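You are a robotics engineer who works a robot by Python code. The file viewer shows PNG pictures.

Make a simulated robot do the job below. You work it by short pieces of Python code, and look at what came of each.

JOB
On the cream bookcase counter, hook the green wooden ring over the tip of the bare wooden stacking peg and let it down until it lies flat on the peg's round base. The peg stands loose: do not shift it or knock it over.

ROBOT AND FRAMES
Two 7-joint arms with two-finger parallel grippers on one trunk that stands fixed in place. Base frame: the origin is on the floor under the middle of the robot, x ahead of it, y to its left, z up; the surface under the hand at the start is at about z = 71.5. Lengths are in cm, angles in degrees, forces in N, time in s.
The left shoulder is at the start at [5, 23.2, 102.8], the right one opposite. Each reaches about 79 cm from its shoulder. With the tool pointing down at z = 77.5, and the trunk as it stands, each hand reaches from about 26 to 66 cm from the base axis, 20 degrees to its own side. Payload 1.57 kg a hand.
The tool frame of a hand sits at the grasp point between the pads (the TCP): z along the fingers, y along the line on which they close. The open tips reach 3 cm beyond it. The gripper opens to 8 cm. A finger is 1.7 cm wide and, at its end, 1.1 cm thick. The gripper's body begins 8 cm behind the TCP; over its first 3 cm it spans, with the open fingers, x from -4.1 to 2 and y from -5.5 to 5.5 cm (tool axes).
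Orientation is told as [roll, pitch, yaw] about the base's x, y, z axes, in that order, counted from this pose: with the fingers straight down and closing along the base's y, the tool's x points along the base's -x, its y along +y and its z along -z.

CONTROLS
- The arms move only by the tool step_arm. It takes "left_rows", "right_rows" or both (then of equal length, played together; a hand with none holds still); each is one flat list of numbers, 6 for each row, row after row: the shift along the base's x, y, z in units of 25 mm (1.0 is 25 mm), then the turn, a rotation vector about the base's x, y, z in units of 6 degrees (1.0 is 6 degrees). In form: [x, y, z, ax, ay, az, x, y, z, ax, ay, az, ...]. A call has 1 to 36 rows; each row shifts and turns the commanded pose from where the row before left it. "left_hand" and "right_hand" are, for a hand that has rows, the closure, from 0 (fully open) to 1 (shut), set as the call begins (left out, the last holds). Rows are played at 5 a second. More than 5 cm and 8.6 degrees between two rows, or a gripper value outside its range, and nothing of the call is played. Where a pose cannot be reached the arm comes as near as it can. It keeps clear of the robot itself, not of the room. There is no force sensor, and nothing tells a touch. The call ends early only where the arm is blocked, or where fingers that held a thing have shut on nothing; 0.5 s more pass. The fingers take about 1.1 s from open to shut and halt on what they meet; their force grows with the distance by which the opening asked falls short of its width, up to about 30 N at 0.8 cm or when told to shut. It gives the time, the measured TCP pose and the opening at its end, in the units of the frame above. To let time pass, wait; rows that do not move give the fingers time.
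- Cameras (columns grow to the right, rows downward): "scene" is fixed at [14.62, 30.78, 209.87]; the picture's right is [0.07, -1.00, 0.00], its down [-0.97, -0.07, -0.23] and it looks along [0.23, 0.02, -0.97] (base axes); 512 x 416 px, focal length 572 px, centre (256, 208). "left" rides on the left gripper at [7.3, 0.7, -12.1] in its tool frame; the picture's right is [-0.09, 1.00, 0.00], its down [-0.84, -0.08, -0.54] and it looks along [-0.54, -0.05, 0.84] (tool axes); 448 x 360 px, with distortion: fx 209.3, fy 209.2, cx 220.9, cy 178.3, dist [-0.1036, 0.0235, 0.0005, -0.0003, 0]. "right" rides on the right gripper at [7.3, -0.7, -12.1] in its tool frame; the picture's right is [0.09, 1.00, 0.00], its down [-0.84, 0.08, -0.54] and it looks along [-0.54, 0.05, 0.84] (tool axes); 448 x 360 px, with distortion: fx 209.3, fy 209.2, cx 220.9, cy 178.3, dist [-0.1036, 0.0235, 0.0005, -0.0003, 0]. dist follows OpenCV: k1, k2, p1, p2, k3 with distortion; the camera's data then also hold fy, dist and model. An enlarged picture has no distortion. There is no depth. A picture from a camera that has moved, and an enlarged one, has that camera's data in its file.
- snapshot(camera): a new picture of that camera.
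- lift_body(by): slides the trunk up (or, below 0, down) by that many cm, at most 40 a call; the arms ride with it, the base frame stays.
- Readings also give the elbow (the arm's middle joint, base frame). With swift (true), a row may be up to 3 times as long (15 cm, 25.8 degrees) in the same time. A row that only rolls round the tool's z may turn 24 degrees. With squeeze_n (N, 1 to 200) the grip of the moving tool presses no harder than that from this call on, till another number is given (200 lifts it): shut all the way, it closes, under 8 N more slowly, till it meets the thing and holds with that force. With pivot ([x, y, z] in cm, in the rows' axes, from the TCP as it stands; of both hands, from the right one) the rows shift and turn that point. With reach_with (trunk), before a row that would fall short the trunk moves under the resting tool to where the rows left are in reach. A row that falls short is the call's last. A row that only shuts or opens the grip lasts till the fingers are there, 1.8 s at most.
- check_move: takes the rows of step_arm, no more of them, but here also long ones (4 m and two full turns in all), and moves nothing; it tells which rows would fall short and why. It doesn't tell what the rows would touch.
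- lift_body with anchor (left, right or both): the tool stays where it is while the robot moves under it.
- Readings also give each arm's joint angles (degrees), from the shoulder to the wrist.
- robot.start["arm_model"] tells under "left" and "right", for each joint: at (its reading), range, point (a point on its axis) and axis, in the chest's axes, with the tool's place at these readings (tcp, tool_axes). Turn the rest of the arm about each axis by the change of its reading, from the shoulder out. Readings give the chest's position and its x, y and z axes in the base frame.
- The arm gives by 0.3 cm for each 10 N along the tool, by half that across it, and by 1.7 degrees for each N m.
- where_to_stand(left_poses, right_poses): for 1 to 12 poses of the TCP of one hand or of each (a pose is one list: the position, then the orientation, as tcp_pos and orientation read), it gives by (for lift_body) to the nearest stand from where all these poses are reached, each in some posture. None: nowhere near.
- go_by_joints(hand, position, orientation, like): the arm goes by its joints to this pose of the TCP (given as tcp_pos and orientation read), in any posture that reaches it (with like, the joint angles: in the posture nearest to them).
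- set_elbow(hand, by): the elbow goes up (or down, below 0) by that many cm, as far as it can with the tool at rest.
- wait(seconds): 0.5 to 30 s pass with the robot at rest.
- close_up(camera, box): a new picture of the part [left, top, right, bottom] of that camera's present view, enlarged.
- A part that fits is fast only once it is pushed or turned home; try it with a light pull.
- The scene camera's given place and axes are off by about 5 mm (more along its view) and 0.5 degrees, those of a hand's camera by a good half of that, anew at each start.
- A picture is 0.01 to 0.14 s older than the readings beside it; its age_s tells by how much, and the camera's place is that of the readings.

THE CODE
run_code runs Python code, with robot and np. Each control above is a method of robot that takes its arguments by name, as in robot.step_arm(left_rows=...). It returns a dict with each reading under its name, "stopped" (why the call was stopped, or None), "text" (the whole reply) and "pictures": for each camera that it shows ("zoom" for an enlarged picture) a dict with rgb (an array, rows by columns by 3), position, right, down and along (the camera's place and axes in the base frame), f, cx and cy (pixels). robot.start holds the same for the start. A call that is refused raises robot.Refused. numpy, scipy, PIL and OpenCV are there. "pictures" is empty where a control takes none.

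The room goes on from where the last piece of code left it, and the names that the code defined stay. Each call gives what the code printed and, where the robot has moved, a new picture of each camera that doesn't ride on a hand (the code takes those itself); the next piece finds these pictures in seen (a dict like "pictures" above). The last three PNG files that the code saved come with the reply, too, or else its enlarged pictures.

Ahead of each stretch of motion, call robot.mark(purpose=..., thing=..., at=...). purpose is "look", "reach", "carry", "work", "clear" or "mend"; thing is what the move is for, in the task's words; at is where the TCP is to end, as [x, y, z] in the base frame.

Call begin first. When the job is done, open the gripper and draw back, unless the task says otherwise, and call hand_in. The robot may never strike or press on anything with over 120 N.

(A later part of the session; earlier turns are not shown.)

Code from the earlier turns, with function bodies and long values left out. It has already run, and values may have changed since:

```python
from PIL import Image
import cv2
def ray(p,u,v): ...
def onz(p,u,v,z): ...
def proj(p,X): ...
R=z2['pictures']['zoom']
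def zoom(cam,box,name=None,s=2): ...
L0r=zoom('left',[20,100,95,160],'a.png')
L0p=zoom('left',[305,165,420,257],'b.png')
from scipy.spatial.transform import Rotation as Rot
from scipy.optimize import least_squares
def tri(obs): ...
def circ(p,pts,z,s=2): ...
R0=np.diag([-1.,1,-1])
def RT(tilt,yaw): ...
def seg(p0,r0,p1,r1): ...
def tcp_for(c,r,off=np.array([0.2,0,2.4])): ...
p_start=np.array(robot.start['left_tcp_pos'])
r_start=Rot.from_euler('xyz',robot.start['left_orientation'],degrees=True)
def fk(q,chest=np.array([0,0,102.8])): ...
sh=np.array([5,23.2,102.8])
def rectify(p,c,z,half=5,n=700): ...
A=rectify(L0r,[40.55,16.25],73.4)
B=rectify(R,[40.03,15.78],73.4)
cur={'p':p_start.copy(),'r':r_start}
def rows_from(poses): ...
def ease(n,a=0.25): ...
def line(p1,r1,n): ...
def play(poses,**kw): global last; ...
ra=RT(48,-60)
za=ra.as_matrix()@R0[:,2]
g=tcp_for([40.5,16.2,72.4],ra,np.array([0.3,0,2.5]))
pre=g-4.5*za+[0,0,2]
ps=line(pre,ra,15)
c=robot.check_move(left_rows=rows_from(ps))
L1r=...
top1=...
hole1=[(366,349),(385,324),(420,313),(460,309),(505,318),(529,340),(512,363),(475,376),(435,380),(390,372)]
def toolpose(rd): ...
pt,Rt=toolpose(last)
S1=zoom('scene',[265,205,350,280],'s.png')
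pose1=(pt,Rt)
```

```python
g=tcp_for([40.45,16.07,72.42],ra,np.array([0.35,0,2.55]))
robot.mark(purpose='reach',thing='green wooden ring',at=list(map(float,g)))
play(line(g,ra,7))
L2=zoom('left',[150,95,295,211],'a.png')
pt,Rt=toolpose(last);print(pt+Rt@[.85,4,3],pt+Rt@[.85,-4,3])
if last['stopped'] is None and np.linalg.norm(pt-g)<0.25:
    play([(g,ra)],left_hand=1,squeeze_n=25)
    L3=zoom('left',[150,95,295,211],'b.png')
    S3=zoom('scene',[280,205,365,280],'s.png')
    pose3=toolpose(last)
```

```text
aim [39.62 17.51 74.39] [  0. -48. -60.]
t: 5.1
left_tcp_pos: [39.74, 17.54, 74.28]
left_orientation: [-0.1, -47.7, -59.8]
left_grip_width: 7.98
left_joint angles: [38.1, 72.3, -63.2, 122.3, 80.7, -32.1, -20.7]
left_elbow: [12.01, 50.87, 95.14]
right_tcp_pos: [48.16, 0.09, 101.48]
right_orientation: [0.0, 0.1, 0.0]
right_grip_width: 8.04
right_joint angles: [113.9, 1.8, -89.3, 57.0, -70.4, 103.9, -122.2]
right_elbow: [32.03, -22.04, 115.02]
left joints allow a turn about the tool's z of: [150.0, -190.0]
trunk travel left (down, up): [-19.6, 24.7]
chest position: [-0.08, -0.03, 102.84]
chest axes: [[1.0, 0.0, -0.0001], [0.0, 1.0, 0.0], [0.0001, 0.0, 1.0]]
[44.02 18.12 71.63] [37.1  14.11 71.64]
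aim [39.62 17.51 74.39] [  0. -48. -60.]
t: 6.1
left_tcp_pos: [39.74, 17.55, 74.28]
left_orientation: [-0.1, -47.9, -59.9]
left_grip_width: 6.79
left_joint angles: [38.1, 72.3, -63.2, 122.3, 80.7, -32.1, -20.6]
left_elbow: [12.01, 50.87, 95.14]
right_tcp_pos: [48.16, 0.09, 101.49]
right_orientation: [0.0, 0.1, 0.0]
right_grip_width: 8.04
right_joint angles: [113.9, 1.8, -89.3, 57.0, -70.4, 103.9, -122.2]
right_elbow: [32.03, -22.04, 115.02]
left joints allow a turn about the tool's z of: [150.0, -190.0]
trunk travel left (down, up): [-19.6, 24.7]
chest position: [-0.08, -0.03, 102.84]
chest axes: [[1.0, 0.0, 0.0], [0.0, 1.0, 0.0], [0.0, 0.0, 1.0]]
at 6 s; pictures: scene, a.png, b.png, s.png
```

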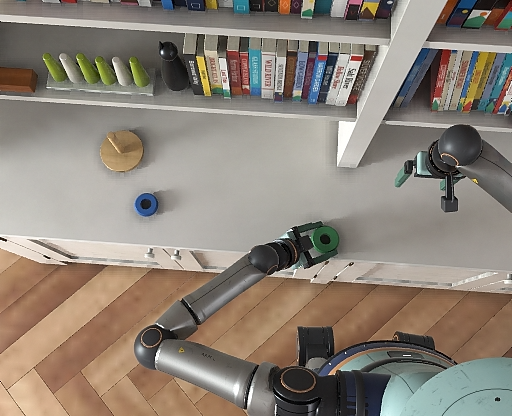

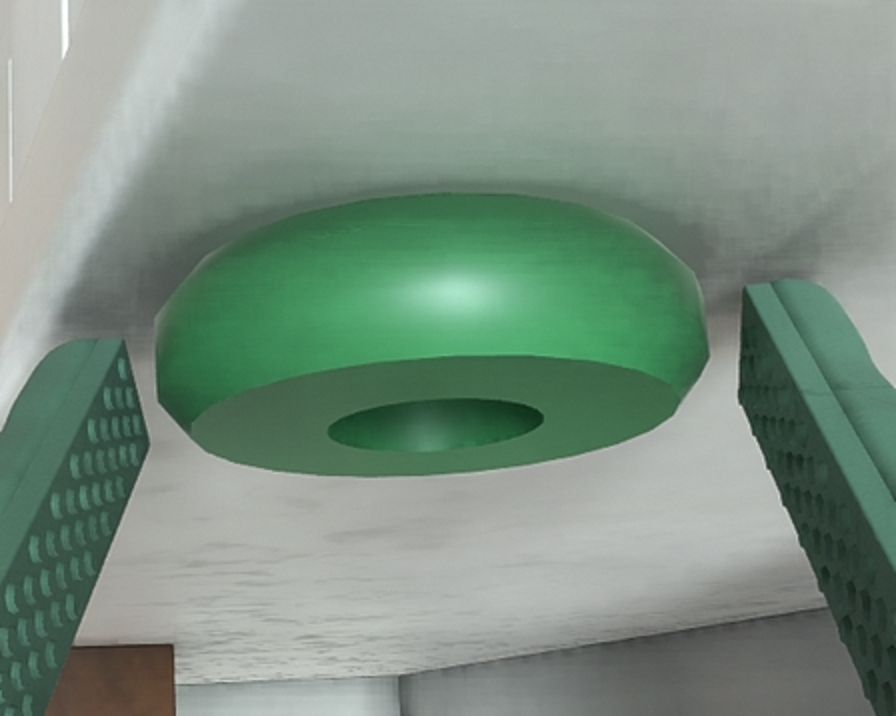

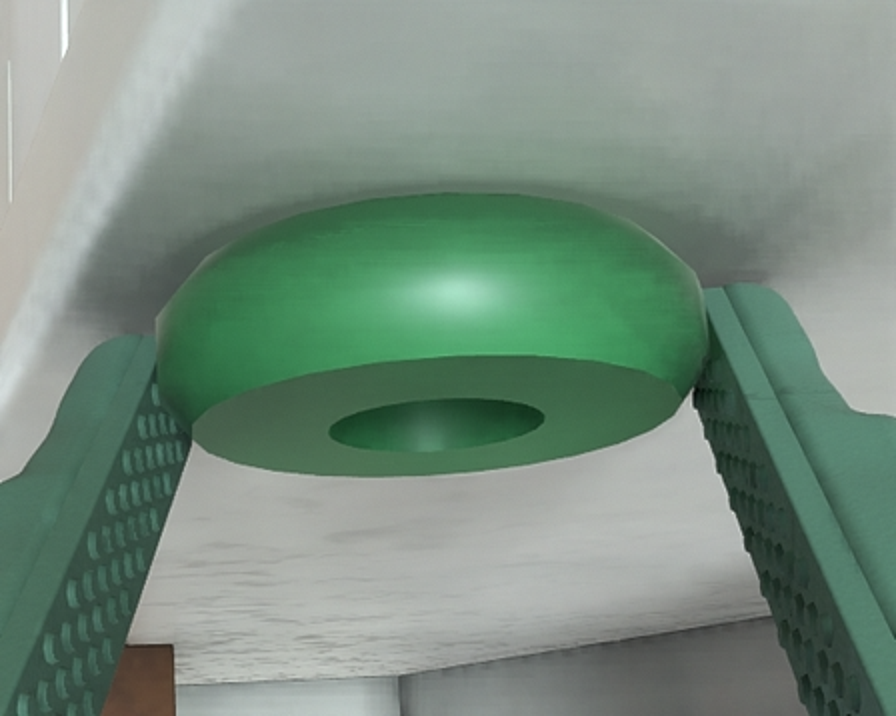

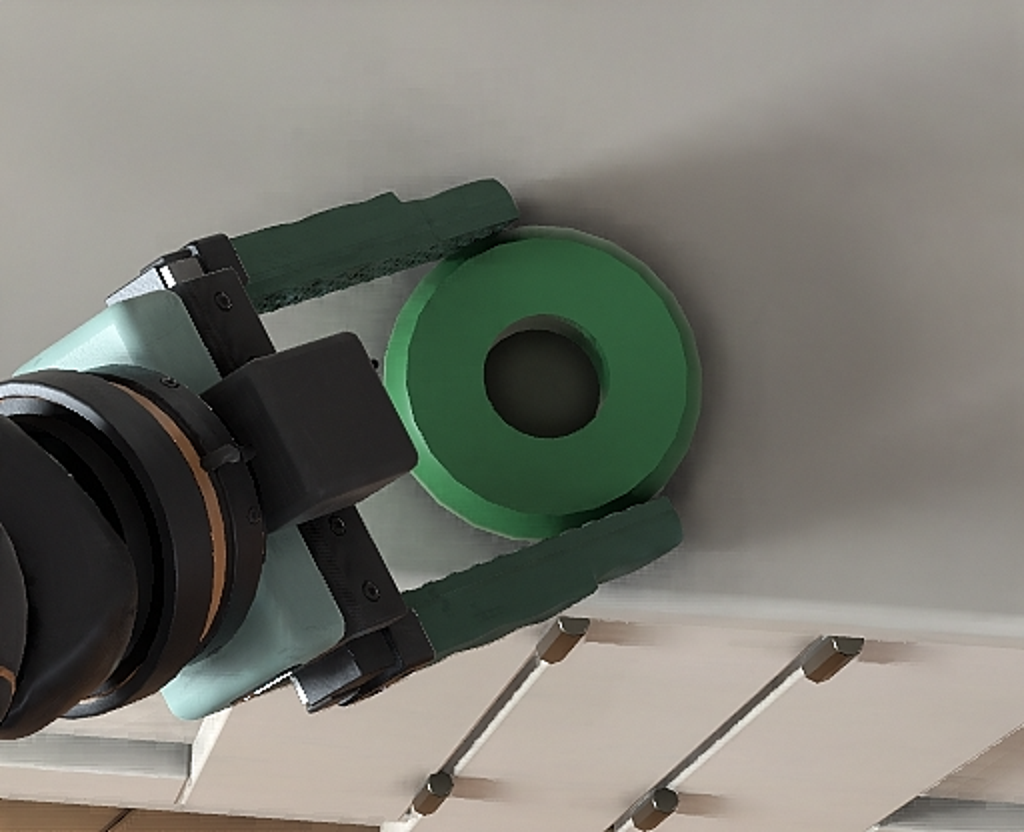

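```python
off=pose3[1].T@(np.array([40.43,16.07,72.42])-pose3[0]);print('off',off)
peg=np.array([59.5,68.5]);rb=RT(48,40);fw=np.array([np.cos(np.radians(40)),np.sin(np.radians(40)),0])
c0=cur['p']+ra.as_matrix()@R0@off;c3=np.array([*peg,86.6])-6*fw
CP=np.array([c0,c0+[0,0,9],[50,28,86],c3-12*np.array([.45,.89,0]),c3])
from math import comb
tt=np.linspace(0,1,400);Bz=sum(comb(4,k)*np.outer(tt**k*(1-tt)**(4-k),CP[k]) for k in range(5))
sl=np.r_[0,np.cumsum(np.linalg.norm(np.diff(Bz,axis=0),axis=1))];print(sl[-1]);sl/=sl[-1]
ps=[]
for s in ease(26):
    c=np.array([np.interp(s,sl,Bz[:,i]) for i in range(3)])
    w=(np.sqrt(s*s+.08**2)-.08)/(np.sqrt(1+.08**2)-.08)
    r=RT(48,-60+100*w);ps.append((tcp_for(c,r,off),r))
print([round(float(np.linalg.norm(p-21*r.as_matrix()@R0[:,2]-sh)),1) for p,r in ps])
c=robot.check_move(left_rows=rows_from(ps));print(c['text'])
if 'every row' in c['text']:
    robot.mark(purpose='carry',thing='green wooden ring',at=list(map(float,ps[-1][0])))
    play(ps);pose4=toolpose(last)
    L4f=robot.snapshot(camera='left')['pictures']['left'];Image.fromarray(L4f['rgb']).resize((896,720)).save('l.png')
    L4=zoom('left',[150,95,295,211],'b.png')
    S4=zoom('scene',[82,110,172,190],'s.png')
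```

```text
off [ 0.29 -0.14  2.45]
56.16798608498424
[31.3, 31.0, 30.6, 30.0, 29.6, 29.4, 29.4, 29.6, 29.9, 30.4, 31.0, 31.6, 32.4, 33.3, 34.3, 35.5, 36.8, 38.2, 39.8, 41.5, 43.2, 44.7, 45.9, 46.8, 47.4, 47.6]
every row is in reach
aim [53.56 63.7  88.46] [  0. -48.  40.]
t: 8.7
left_tcp_pos: [44.68, 29.97, 85.16]
left_orientation: [-0.1, -47.9, -30.7]
left_grip_width: 2.81
left_joint angles: [44.7, 90.0, -52.7, 125.1, 79.7, -35.8, 7.8]
left_elbow: [7.1, 52.66, 102.68]
right_tcp_pos: [48.15, 0.09, 101.5]
right_orientation: [0.0, 0.1, 0.0]
right_grip_width: 8.04
right_joint angles: [113.9, 1.8, -89.3, 57.0, -70.4, 103.9, -122.2]
right_elbow: [32.03, -22.04, 115.02]
left joints allow a turn about the tool's z of: [180.0, -160.0]
trunk travel left (down, up): [-19.7, 24.6]
chest position: [-0.08, -0.03, 102.84]
chest axes: [[1.0, 0.0, 0.0001], [0.0, 1.0, 0.0], [-0.0001, 0.0, 1.0]]
stopped in row 10 (left hand): the held thing left the tool; the commanded pose is now the measured one
at 9 s; pictures: scene, l.png, b.png, s.png
```

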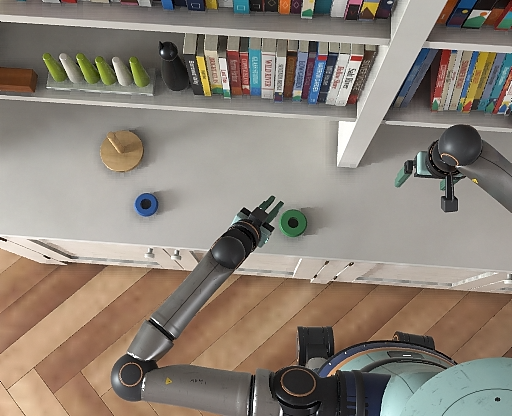

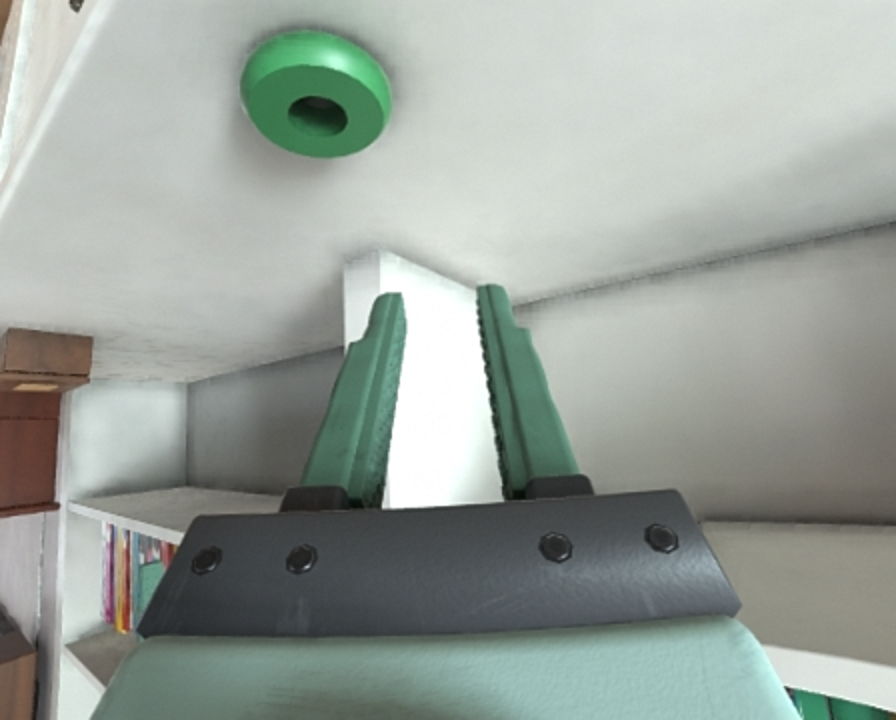

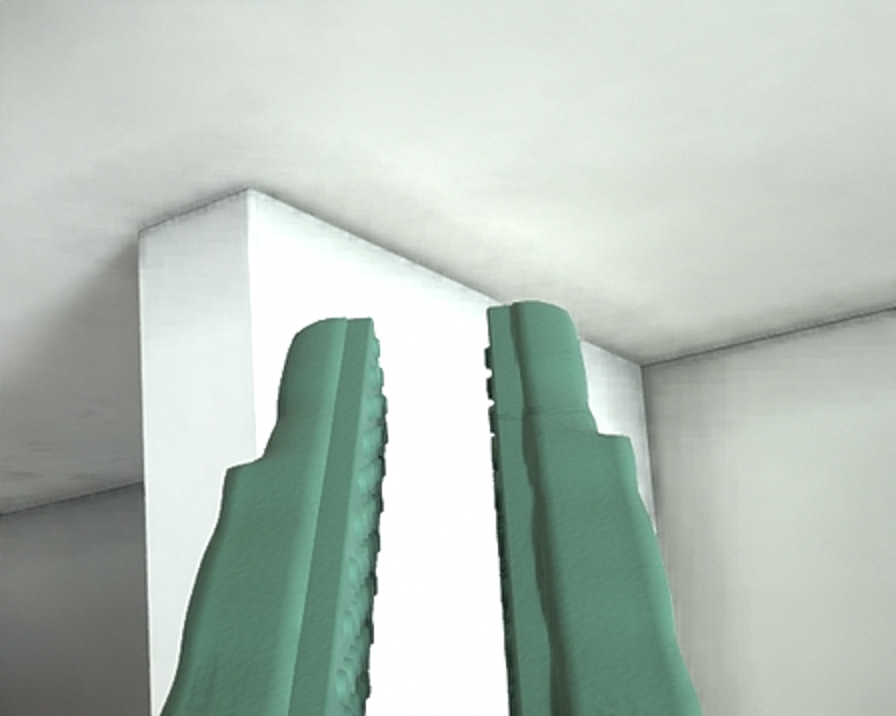

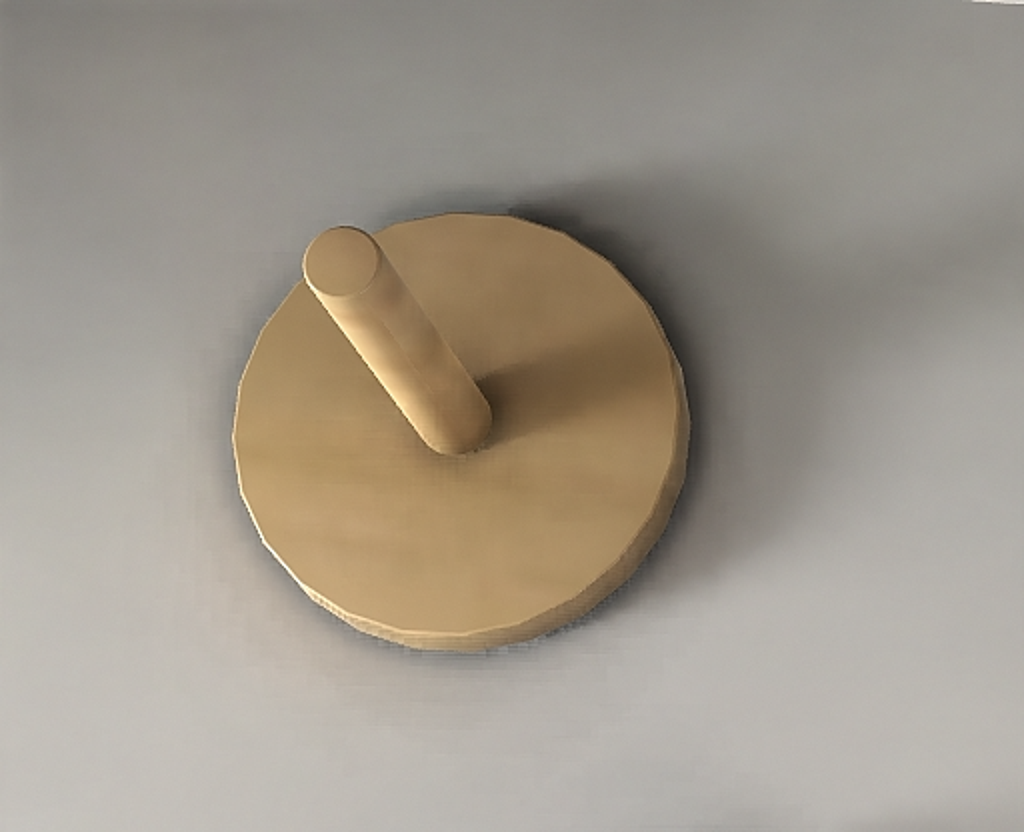

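```python
cur['p']=np.array(last['left_tcp_pos']);cur['r']=Rot.from_euler('xyz',last['left_orientation'],degrees=True)
S5=zoom('scene',[240,185,325,255],'s.png')
L5=zoom('left',[108,5,208,85],'a.png')
Rz=zoom('right',[110,130,190,200]);im=np.clip(Rz['rgb'].astype(float)*2.5,0,255).astype('u1');Image.fromarray(im).resize((896,716),Image.BICUBIC).save('r0.png')
Lz=zoom('left',[185,130,260,200])
Image.fromarray(np.hstack([im,Lz['rgb']])).resize((1792,716),Image.BICUBIC).save('r0.png')
```

```text
at 9 s; pictures: s.png, a.png, r0.png
```

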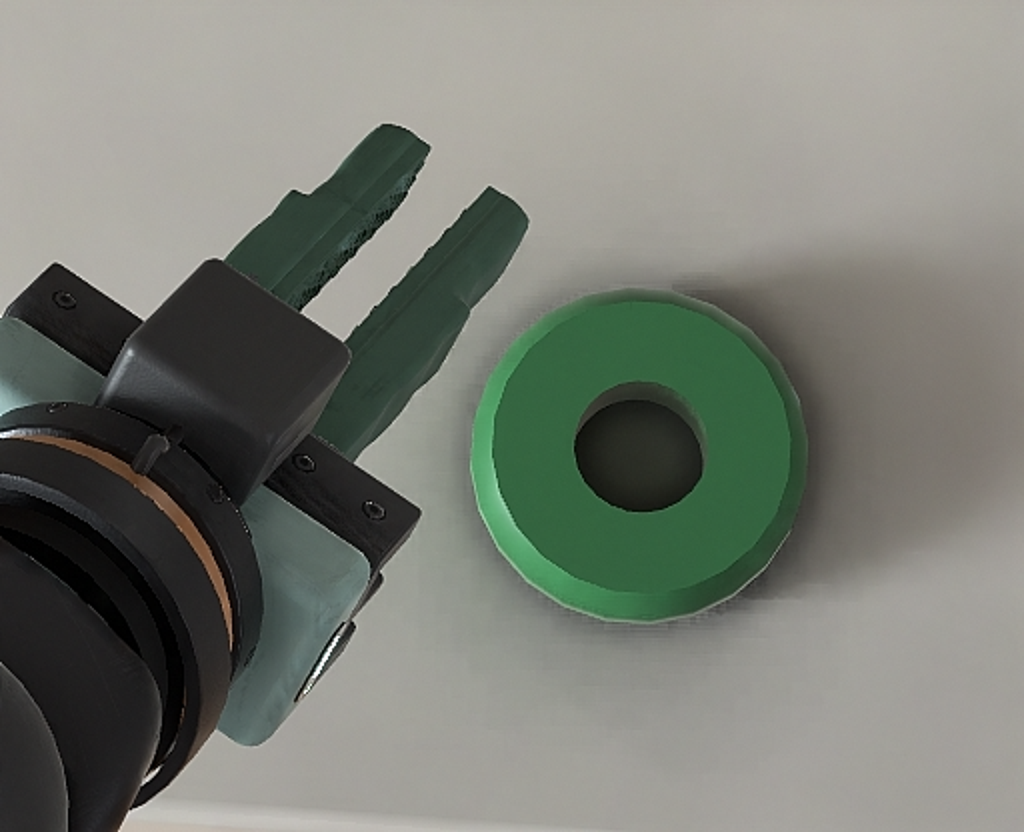

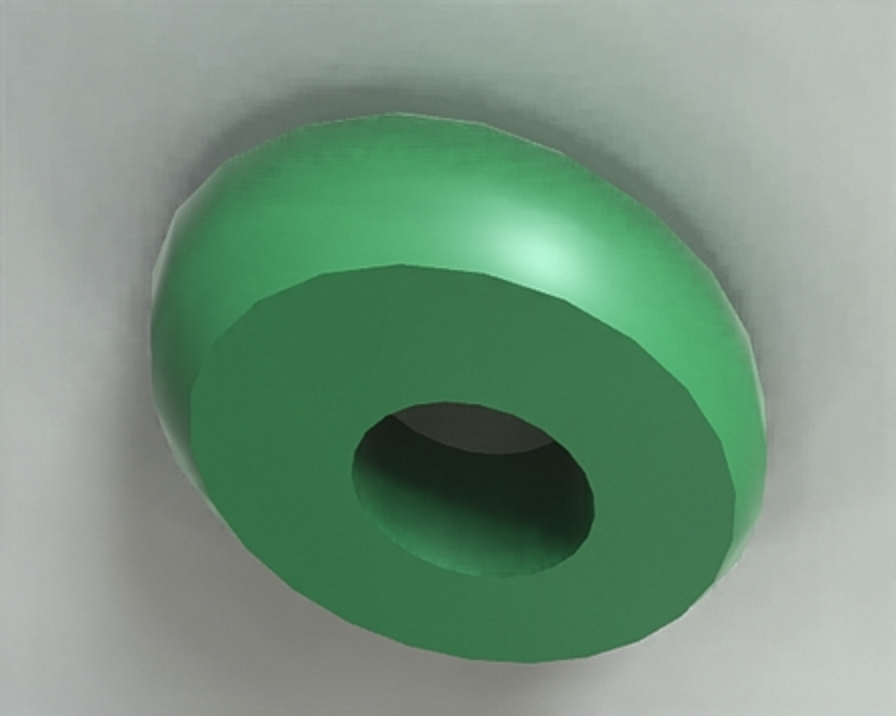

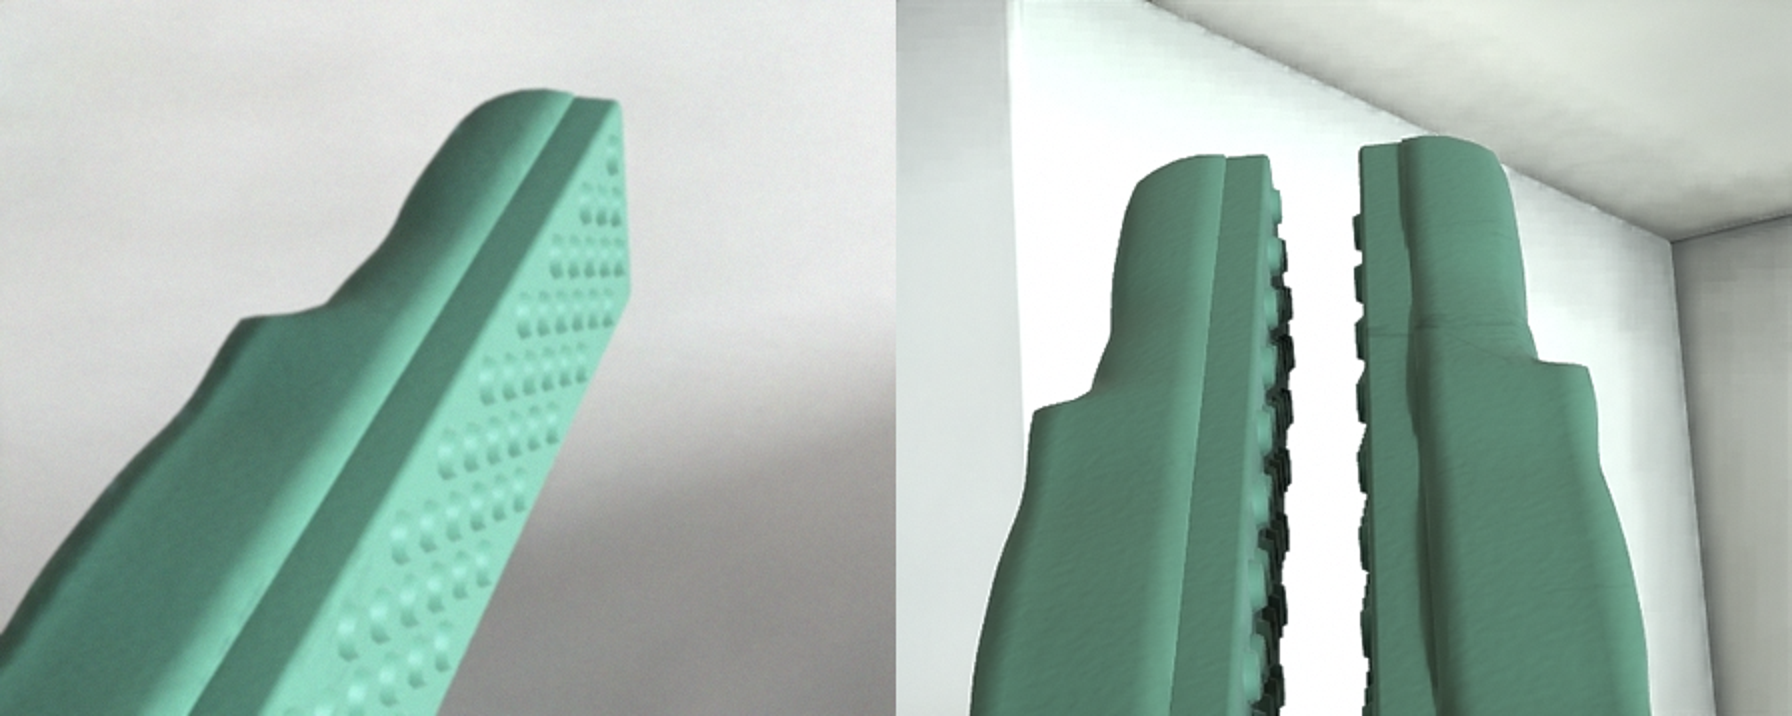

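```python
top5=[(191,392),(213,344),(258,301),(322,274),(402,264),(485,273),(565,299),(636,339),(690,390),(723,443),(736,495),(732,545),(715,586),(640,641),(530,663),(410,645),(297,590)]
hole5=[(352,470),(365,432),(400,409),(447,401),(520,415),(575,460),(594,510),(575,555),(495,576),(420,557),(370,515)]
for z in (73.35,73.5): print(z,circ(L5,top5,z),circ(L5,hole5,z))
cc=circ(L5,top5,73.48)[0]
print([round(float(np.degrees(np.arctan2(*(onz(L5,u/2,v/2,73.48)[:2]-cc[:2])[::-1]))%15),1) for u,v in top5[:12]])
print('scene',onz(S5,641/2,446.5/2,73.35)+[.36,.28,0])
# finger outline in tool frame
pt,Rt=pose1;o=Rt.T@(L1r['position']-pt)
for y,uvs in ((-4,[(160,497),(185,597),(60,700),(140,690)]),(4,[(751,447),(747,553),(880,670),(810,690)])):
  for uv in uvs:
    d=Rt.T@ray(L1r,uv[0]/2,uv[1]/2);print(o+d*(y*1.01+.03-o[1])/d[1])
```

```text
73.35 (array([43.98, 24.24,  3.05]), np.float64(0.03581515704623284)) (array([43.97, 24.24,  1.37]), np.float64(0.031570922936816626))
73.5 (array([43.86, 24.38,  3.02]), np.float64(0.035440782579309715)) (array([43.85, 24.37,  1.36]), np.float64(0.031240913278858695))
[7.4, 8.0, 7.6, 7.7, 7.3, 7.4, 7.4, 7.1, 6.6, 6.4, 6.3, 5.5]
scene [43.84 24.06 73.35]
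[ 0.67 -4.01  3.04]
[-0.93 -4.01  3.05]
[ 0.67 -4.01 -1.9 ]
[-0.72 -4.01  0.33]
[0.64 4.07 3.08]
[-0.94  4.07  3.04]
[ 0.82  4.07 -2.71]
[-0.87  4.07 -0.54]
at 9 s; pictures: none, as the robot has not moved
```

```python
top3=[(191,427),(225,400),(290,376),(370,362),(450,356),(520,355),(600,362),(660,380),(679,400),(650,428),(590,450),(500,469),(400,477),(300,474),(230,460)]
hole3=[(329,433),(360,411),(410,401),(460,398),(520,403),(545,416),(510,438),(460,449),(410,451),(360,448)]
def fit3(p,top,hole,c0,rt=3.04,rh=1.365,free=False):
    def res(q):
        n=np.array([q[3],q[4],1.]) if free else np.array([0,0,1.]);out=[]
        for pts,r in ((top,rt),(hole,rh)):
            for u,v in pts:
                d=ray(p,u/2,v/2);X=p['position']+d*((q[:3]-p['position'])@n)/(d@n);out.append(np.linalg.norm(X-q[:3])-r)
        return out
    r=least_squares(res,[*c0,0,0] if free else c0);return r.x,np.abs(r.fun).max()
print(fit3(L3,top3,hole3,[40.4,16.1,73.45]),fit3(L3,top3,hole3,[40.4,16.1,73.45],free=True))
print(fit3(L1r,top1,hole1,[40.4,16.1,73.45]));f5=fit3(L5,top5,hole5,[43.9,24.2,73.45]);print(f5)
for z in (71.4,71.5,71.6,71.7): print(z,[round(float(np.linalg.norm(onz(L5,u/2,v/2,z)[:2]-f5[0][:2])),2) for u,v in [(392,415),(440,443),(500,454),(552,443)]])
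print('corner',pose3[0]+pose3[1]@[.66,0,3.05])
```

```text
(array([40.44, 16.12, 73.3 ]), np.float64(0.06980184356042951)) (array([40.5 , 16.02, 73.27, -0.  ,  0.  ]), np.float64(0.05886005549207063))
(array([40.41, 16.1 , 73.51]), np.float64(0.054561794238138006))
(array([43.92, 24.3 , 73.42]), np.float64(0.04047299067556853))
71.4 [1.62, 1.67, 1.66, 1.62]
71.5 [1.53, 1.56, 1.55, 1.52]
71.6 [1.44, 1.44, 1.44, 1.43]
71.7 [1.36, 1.33, 1.32, 1.34]
corner [40.65 15.97 71.75]
at 9 s; pictures: none, as the robot has not moved
```

```python
TILT=46
rc=RT(TILT,-30);fc=np.array([np.cos(np.radians(-30)),np.sin(np.radians(-30)),0])
rc0=np.array([43.9,24.25,72.4])
g=tcp_for(np.array([*rc0[:2],71.6])+0.17*fc,rc,np.array([.66,0,3.05]))
def bez(CP,n,r1,rs=1.0):
    CP=np.array(CP,float);m=len(CP)-1;tt=np.linspace(0,1,400);Bz=sum(comb(m,k)*np.outer(tt**k*(1-tt)**(m-k),CP[k]) for k in range(m+1))
    sl=np.r_[0,np.cumsum(np.linalg.norm(np.diff(Bz,axis=0),axis=1))];sl/=sl[-1]
    rv=(r1*cur['r'].inv()).as_rotvec()
    return [(np.array([np.interp(s,sl,Bz[:,i]) for i in range(3)]),Rot.from_rotvec(min(1,s/rs)*rv)*cur['r']) for s in ease(n,.3)]
ps=bez([cur['p'],g+[0,0,6]-0.5*fc,g+[0,0,4]-0.5*fc,g],13,rc,.6)
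c=robot.check_move(left_rows=rows_from(ps));print(c['text'])
if 'every row' in c['text']:
    robot.mark(purpose='mend',thing='green wooden ring',at=list(map(float,g)))
    play(ps,left_hand=0,squeeze_n=200)
    pt,Rt=toolpose(last);print('corner',pt+Rt@[.66,0,3.05],Rt.T@(rc0-pt))
    L6=zoom('left',[150,95,295,211],'a.png')
    S6=zoom('scene',[245,185,330,255],'s.png')
```

```text
every row is in reach
aim [42.54 25.03 74.19] [  0. -46. -30.]
t: 12.2
left_tcp_pos: [42.51, 24.96, 74.21]
left_orientation: [0.0, -46.2, -30.3]
left_grip_width: 8.0
left_joint angles: [32.3, 78.5, -59.9, 126.3, 40.9, -32.5, 33.7]
left_elbow: [9.65, 51.61, 97.13]
right_tcp_pos: [48.15, 0.09, 101.5]
right_orientation: [0.0, 0.1, 0.0]
right_grip_width: 8.04
right_joint angles: [113.9, 1.8, -89.3, 57.0, -70.4, 103.9, -122.2]
right_elbow: [32.03, -22.04, 115.02]
left joints allow a turn about the tool's z of: [220.0, -210.0]
trunk travel left (down, up): [-19.7, 24.6]
chest position: [-0.09, -0.03, 102.85]
chest axes: [[1.0, 0.0, 0.0001], [0.0, 1.0, 0.0], [-0.0001, 0.0, 1.0]]
corner [44.02 24.08 71.62] [0.23 0.09 2.38]
at 12 s; pictures: scene, a.png, s.png
```

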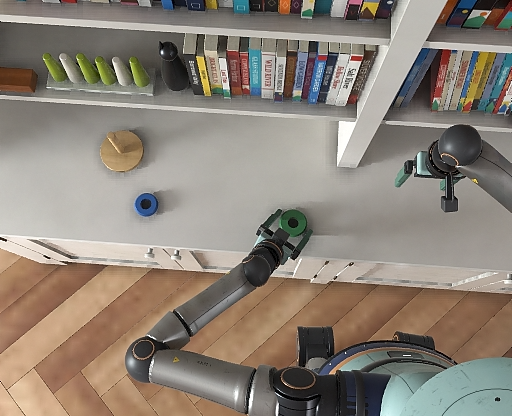

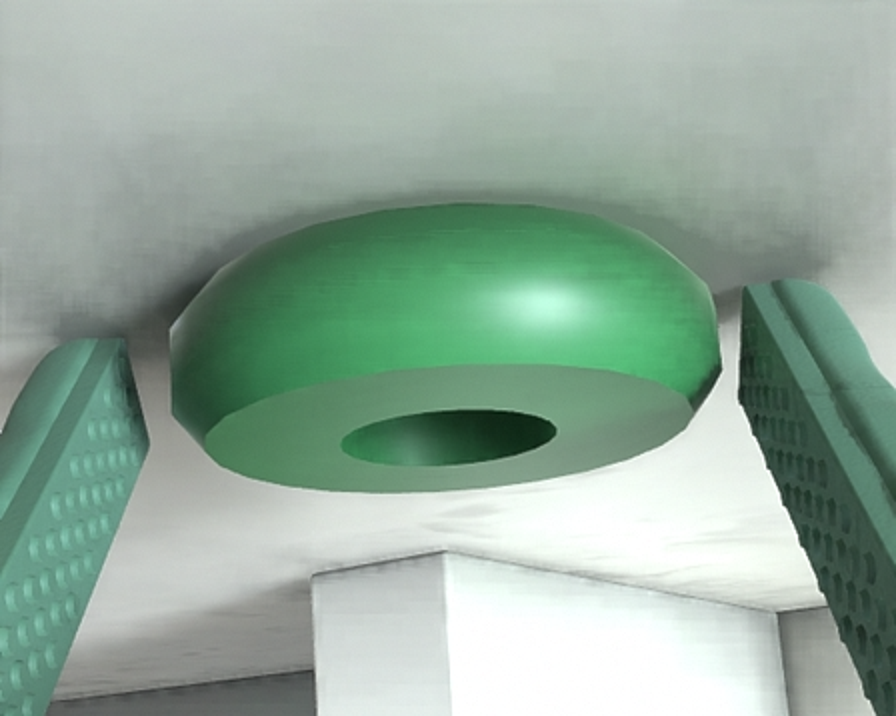

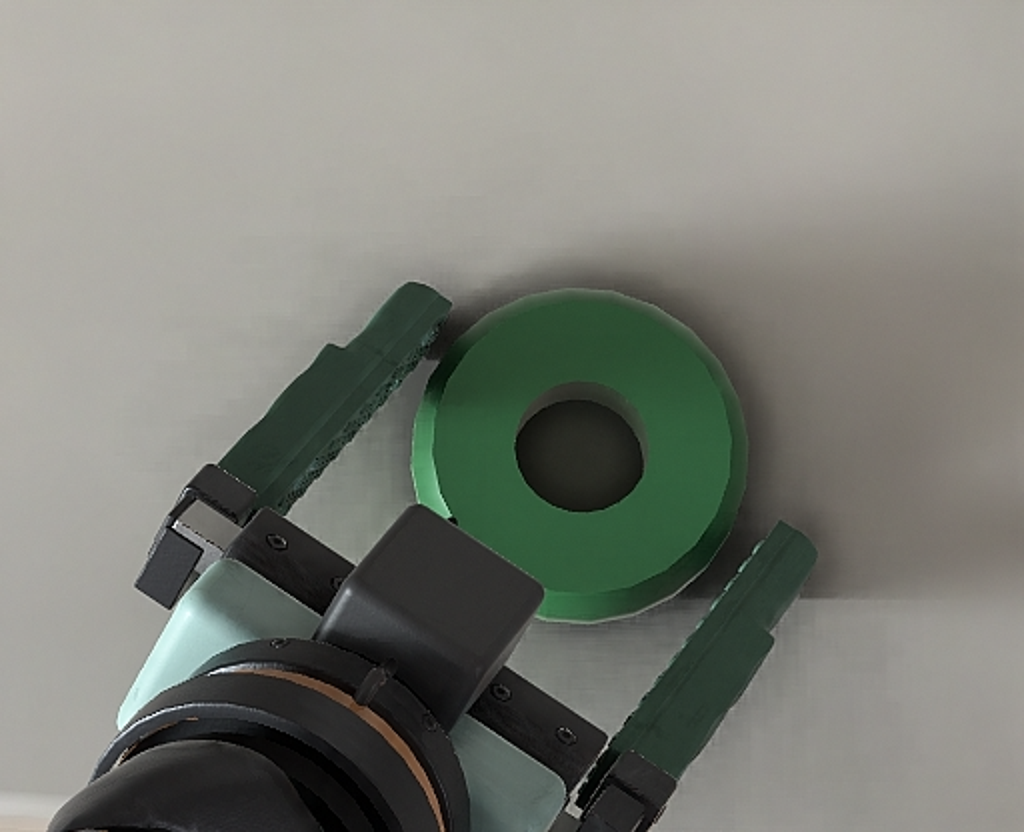

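```python
g2=g+0.2*fc+0.13*Rt[:,1]+[0,0,-0.03]
robot.mark(purpose='mend',thing='green wooden ring',at=list(map(float,g2+[0,0,1.5])))
def brief(rd): print(rd['t'],rd['left_tcp_pos'],rd['left_orientation'],rd['left_grip_width'],rd['left_joint angles'],rd['left_elbow'],rd['stopped'])
def play(poses,**kw):
    global last
    last=robot.step_arm(left_rows=rows_from(poses),**kw)
    cur['p'],cur['r']=np.array(poses[-1][0]),poses[-1][1]
    print('aim',cur['p'],cur['r'].as_euler('xyz',degrees=True));brief(last)
    if last['stopped']:
        print(last['text']);cur['p']=np.array(last['left_tcp_pos']);cur['r']=Rot.from_euler('xyz',last['left_orientation'],degrees=True)
    return last
play([(g2,rc)])
play([(g2,rc)],left_hand=1,squeeze_n=18)
pose7=toolpose(last);L7=zoom('left',[150,95,295,211],'a.png')
play(line(g2+[0,0,1.5],rc,4))
pose8=toolpose(last);L8=zoom('left',[150,95,295,211],'b.png')
S8=zoom('scene',[245,185,330,255],'s.png')
```

```text
aim [42.78 25.04 74.16] [  0. -46. -30.]
12.8 [42.65, 25.0, 74.22] [0.0, -46.1, -30.4] 7.99 [32.5, 78.3, -60.0, 126.0, 41.4, -32.5, 33.2] [10.01, 51.91, 97.26] None
aim [42.78 25.04 74.16] [  0. -46. -30.]
13.8 [42.77, 25.05, 74.2] [0.0, -46.3, -29.9] 6.87 [32.3, 78.1, -59.8, 126.0, 40.7, -32.7, 34.0] [10.47, 51.32, 97.02] None
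aim [42.78 25.04 75.66] [  0. -46. -30.]
14.9 [42.63, 25.05, 75.62] [0.0, -46.1, -29.9] 6.86 [33.9, 79.4, -59.0, 127.6, 43.7, -34.2, 32.9] [9.64, 51.65, 97.41] None
at 15 s; pictures: scene, a.png, b.png, s.png
```

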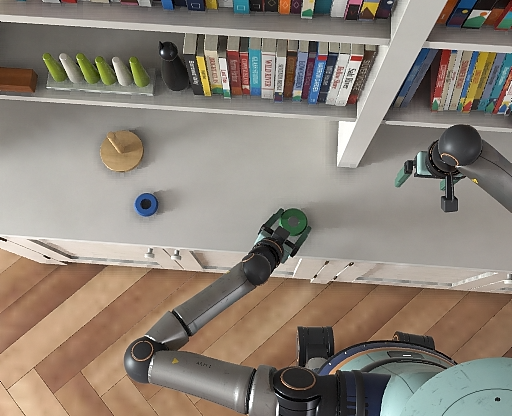

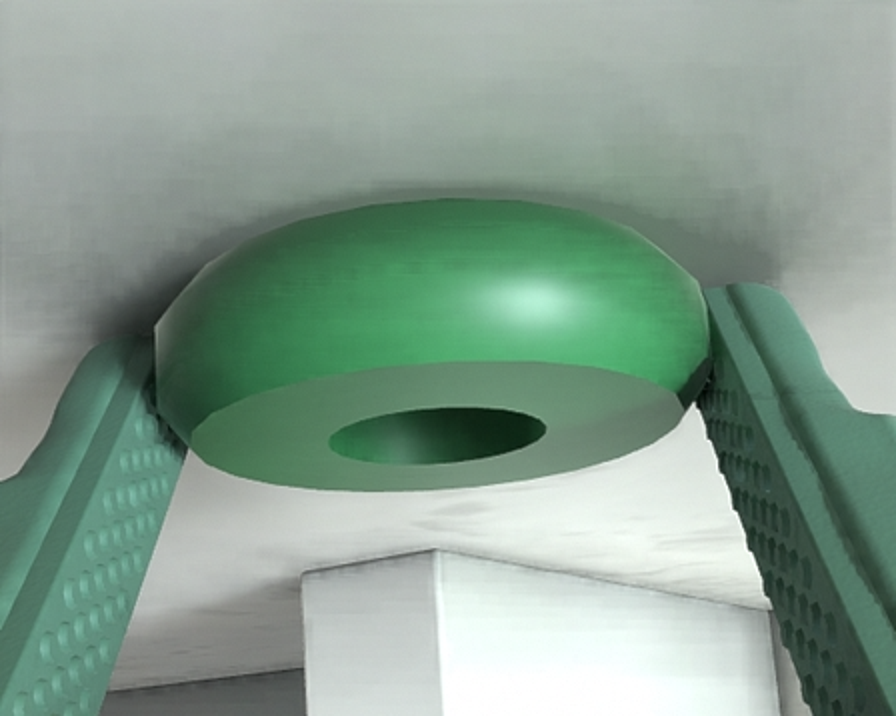

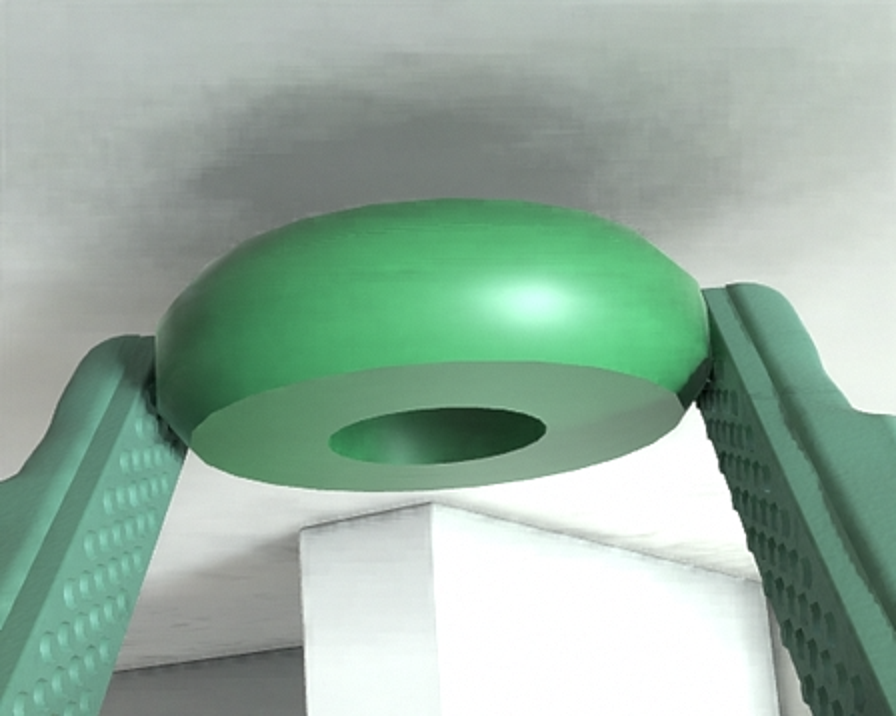

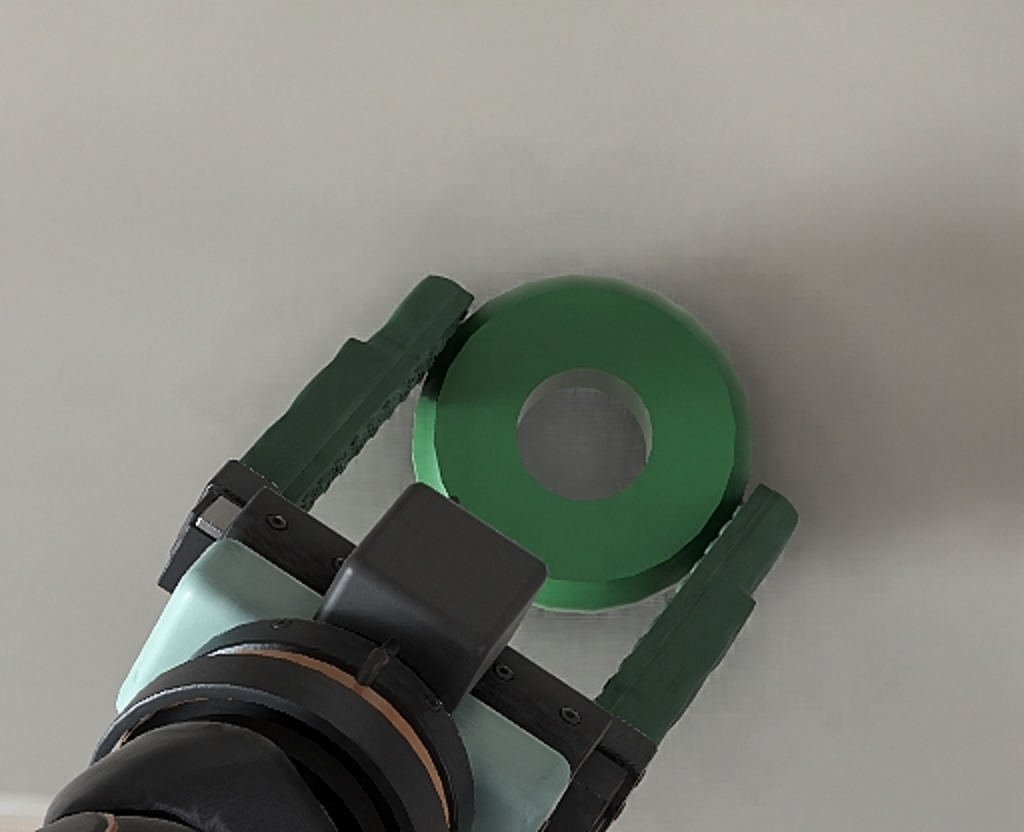

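```python
top8=[(191,442),(225,409),(290,383),(370,368),(450,362),(520,361),(600,369),(660,387),(683,410),(652,440),(590,464),(500,483),(400,491),(300,487),(230,473)]
hole8=[(329,443),(360,421),(410,410),(460,407),(520,412),(547,427),(510,450),(460,461),(410,464),(360,460)]
f8=fit3(L8,top8,hole8,[43.8,24.2,74.8]);print(f8,'top in tool',pose8[1].T@(f8[0]-pose8[0]))
off=pose7[1].T@(np.array([43.93,24.27,72.4])-pose7[0]);print('off',off);off[1]=0
rb=RT(TILT,40)
c0=cur['p']+rc.as_matrix()@R0@off;c3=np.array([*peg,86.0])-6*fw
CP=np.array([c0,c0+[3,10,3],[50,48,78],c3-7*np.array([.45,.89,0])+[0,0,-1],c3])
Bz=sum(comb(4,k)*np.outer(tt**k*(1-tt)**(4-k),CP[k]) for k in range(5))
sl=np.r_[0,np.cumsum(np.linalg.norm(np.diff(Bz,axis=0),axis=1))];print(sl[-1]);sl/=sl[-1]
ps=[]
for s in ease(26):
    c=np.array([np.interp(s,sl,Bz[:,i]) for i in range(3)])
    r=RT(TILT,-30+70*s);ps.append((tcp_for(c,r,off),r))
c=robot.check_move(left_rows=rows_from(ps));print(c['text'])
if 'every row' in c['text']:
    robot.mark(purpose='carry',thing='green wooden ring',at=list(map(float,ps[-1][0])))
    play(ps);pose9=toolpose(last)
    L9f=zoom('left',[115,10,335,190],'l.png')
    L9=zoom('left',[150,95,295,211],'b.png')
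    S9=zoom('scene',[82,110,172,190],'s.png')
```

```text
(array([44.19, 24.2 , 74.72]), np.float64(0.04143295863729479)) top in tool [-0.58  0.04  1.91]
off [ 0.34 -0.1   2.25]
43.58317280396921
every row is in reach
aim [53.84 63.75 87.81] [  0. -46.  40.]
20.4 [53.74, 63.63, 87.88] [-0.3, -46.2, 40.1] 6.86 [55.0, 73.0, -44.4, 75.7, 47.8, -62.8, 43.1] [13.92, 51.14, 98.45] None
at 20 s; pictures: scene, l.png, b.png, s.png
```

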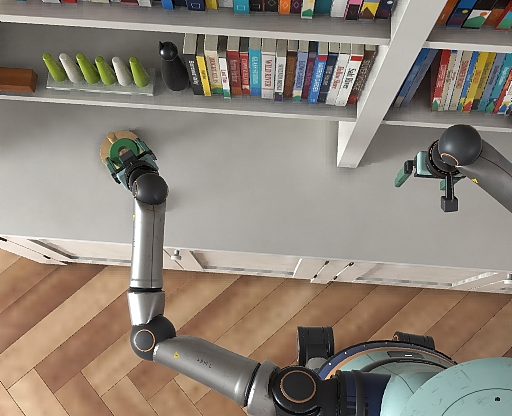

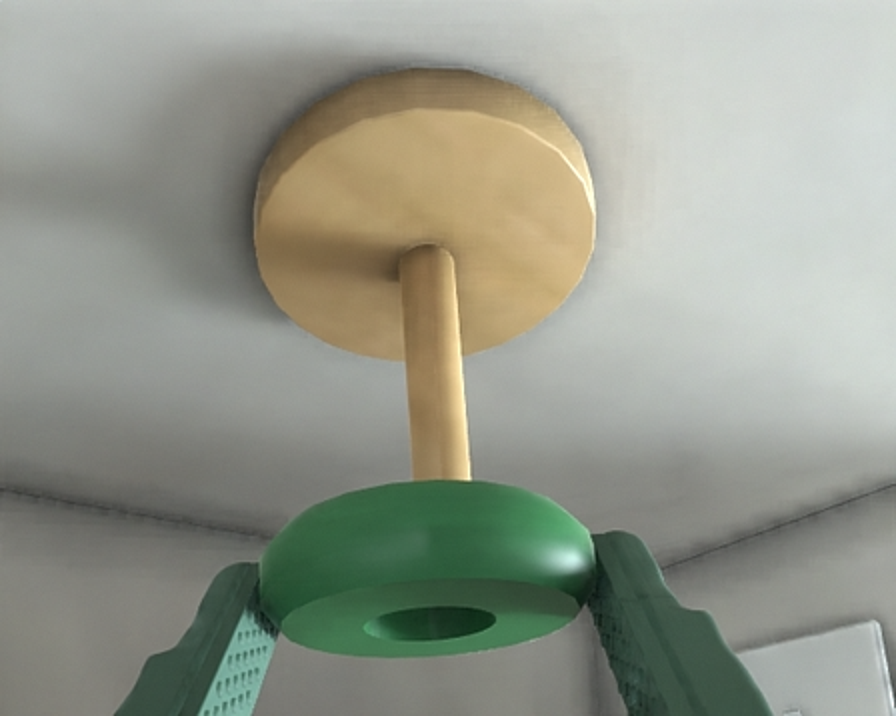

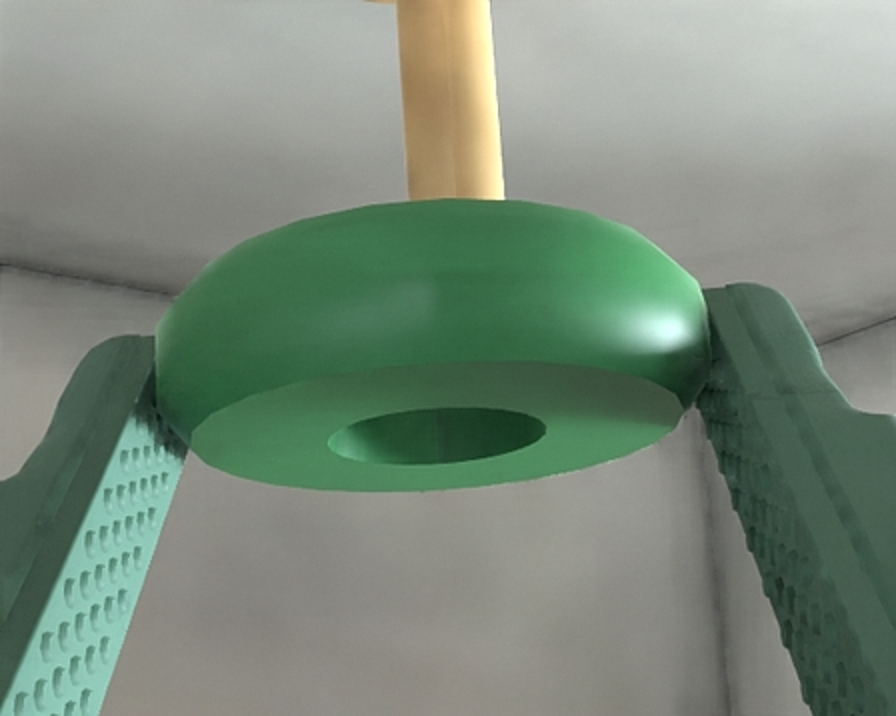

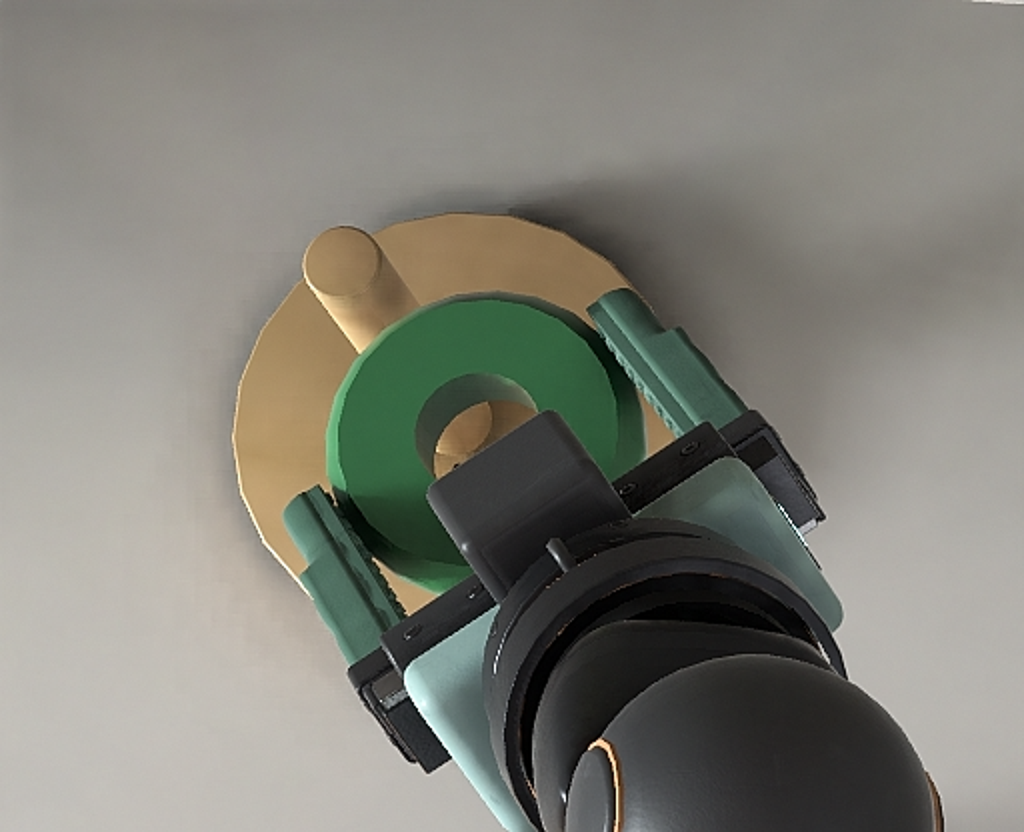

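```python
base9=[(257,230),(272,187),(325,137),(360,118),(402,109),(447,107),(490,113),(528,129),(560,152),(582,181),(594,212),(590,250),(565,297),(520,335),(470,355),(400,361),(335,345),(285,310),(262,270)]
for z in (72.7,73,73.3): print(z,circ(L9f,base9,z))
base0=[(183,250),(215,203),(260,170),(310,143),(365,124),(420,116),(470,120),(515,139),(548,170),(564,205),(556,260),(520,320),(480,354),(400,394),(320,412)]
for z in (72.7,73,73.3): print('L0',z,circ(L0p,base0,z))
baseS=[(233,437),(240,380),(262,327),(400,223),(455,212),(512,217),(566,236),(612,268),(648,313),(671,366),(677,425),(668,482),(643,535),(605,580),(555,613),(497,631),(440,634),(385,620),(300,575),(262,540),(240,490)]
for z in (72.7,73,73.3): print('S',z,circ(S9,baseS,z))
rcen=pose9[0]+pose9[1]@off;print('ring centre',rcen, 'handcam top',pose9[0]+pose9[1]@np.array([-.58,.04,1.91]))
holeS=[(415,435),(422,405),(445,382),(478,373),(510,380),(533,400),(420,462),(432,480)]
topS=[(339,440),(352,378),(390,326),(445,300),(500,298),(560,324),(600,370),(616,425),(360,510),(410,556)]
print(circ(S9,holeS,rcen[2]+.9),circ(S9,topS,rcen[2]+.9))
for z in (83.5,84,84.5): print(z,onz(S9,342/2,261/2,z),onz(L0p,318,297,z))
```

```text
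72.7 (array([60.03, 69.15,  5.52]), np.float64(0.102069091517345))
73 (array([59.75, 68.92,  5.43]), np.float64(0.1003921623285855))
73.3 (array([59.47, 68.69,  5.34]), np.float64(0.09871523310780805))
L0 72.7 (array([60.02, 69.03,  5.49]), np.float64(0.11385473446080052))
L0 73 (array([59.75, 68.8 ,  5.44]), np.float64(0.11276695036244355))
L0 73.3 (array([59.48, 68.57,  5.38]), np.float64(0.11167916628641805))
S 72.7 (array([58.92, 68.06,  5.39]), np.float64(0.1850039500574594))
S 73 (array([58.82, 67.98,  5.38]), np.float64(0.184599333973825))
S 73.3 (array([58.73, 67.9 ,  5.37]), np.float64(0.18419471793212505))
ring centre [54.81 64.52 86.08] handcam top [55.08 64.8  86.98]
(array([54.09, 63.69,  1.39]), np.float64(0.03087027970661671)) (array([54.16, 63.75,  3.04]), np.float64(0.0853449358677083))
83.5 [59.04 68.18 83.5 ] [60.34 69.34 83.5 ]
84 [58.86 68.03 84.  ] [59.65 68.74 84.  ]
84.5 [58.69 67.89 84.5 ] [58.96 68.15 84.5 ]
at 20 s; pictures: none, as the robot has not moved
```

```python
lf=np.array([-fw[1],fw[0],0])
t1=pose9[0]+6.25*fw+0.18*lf+[0,0,-0.4]
robot.mark(purpose='carry',thing='green wooden ring',at=list(map(float,t1)))
play(bez([cur['p'],t1+[0,0,.5]-fw,t1],8,rb));pose10=toolpose(last)
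print('ring',pose10[0]+pose10[1]@off)
L10f=zoom('left',[105,0,345,193],'l.png')
L10=zoom('left',[150,95,295,211],'b.png')
S10=zoom('scene',[82,110,172,190],'s.png')
```

```text
aim [58.41 67.79 87.48] [  0. -46.  40.]
22.2 [58.25, 67.78, 87.41] [-0.1, -46.2, 40.1] 6.86 [66.0, 59.7, -44.1, 49.6, 45.4, -57.9, 26.6] [20.2, 47.77, 97.77] None
ring [59.32 68.67 85.61]
at 22 s; pictures: scene, l.png, b.png, s.png
```

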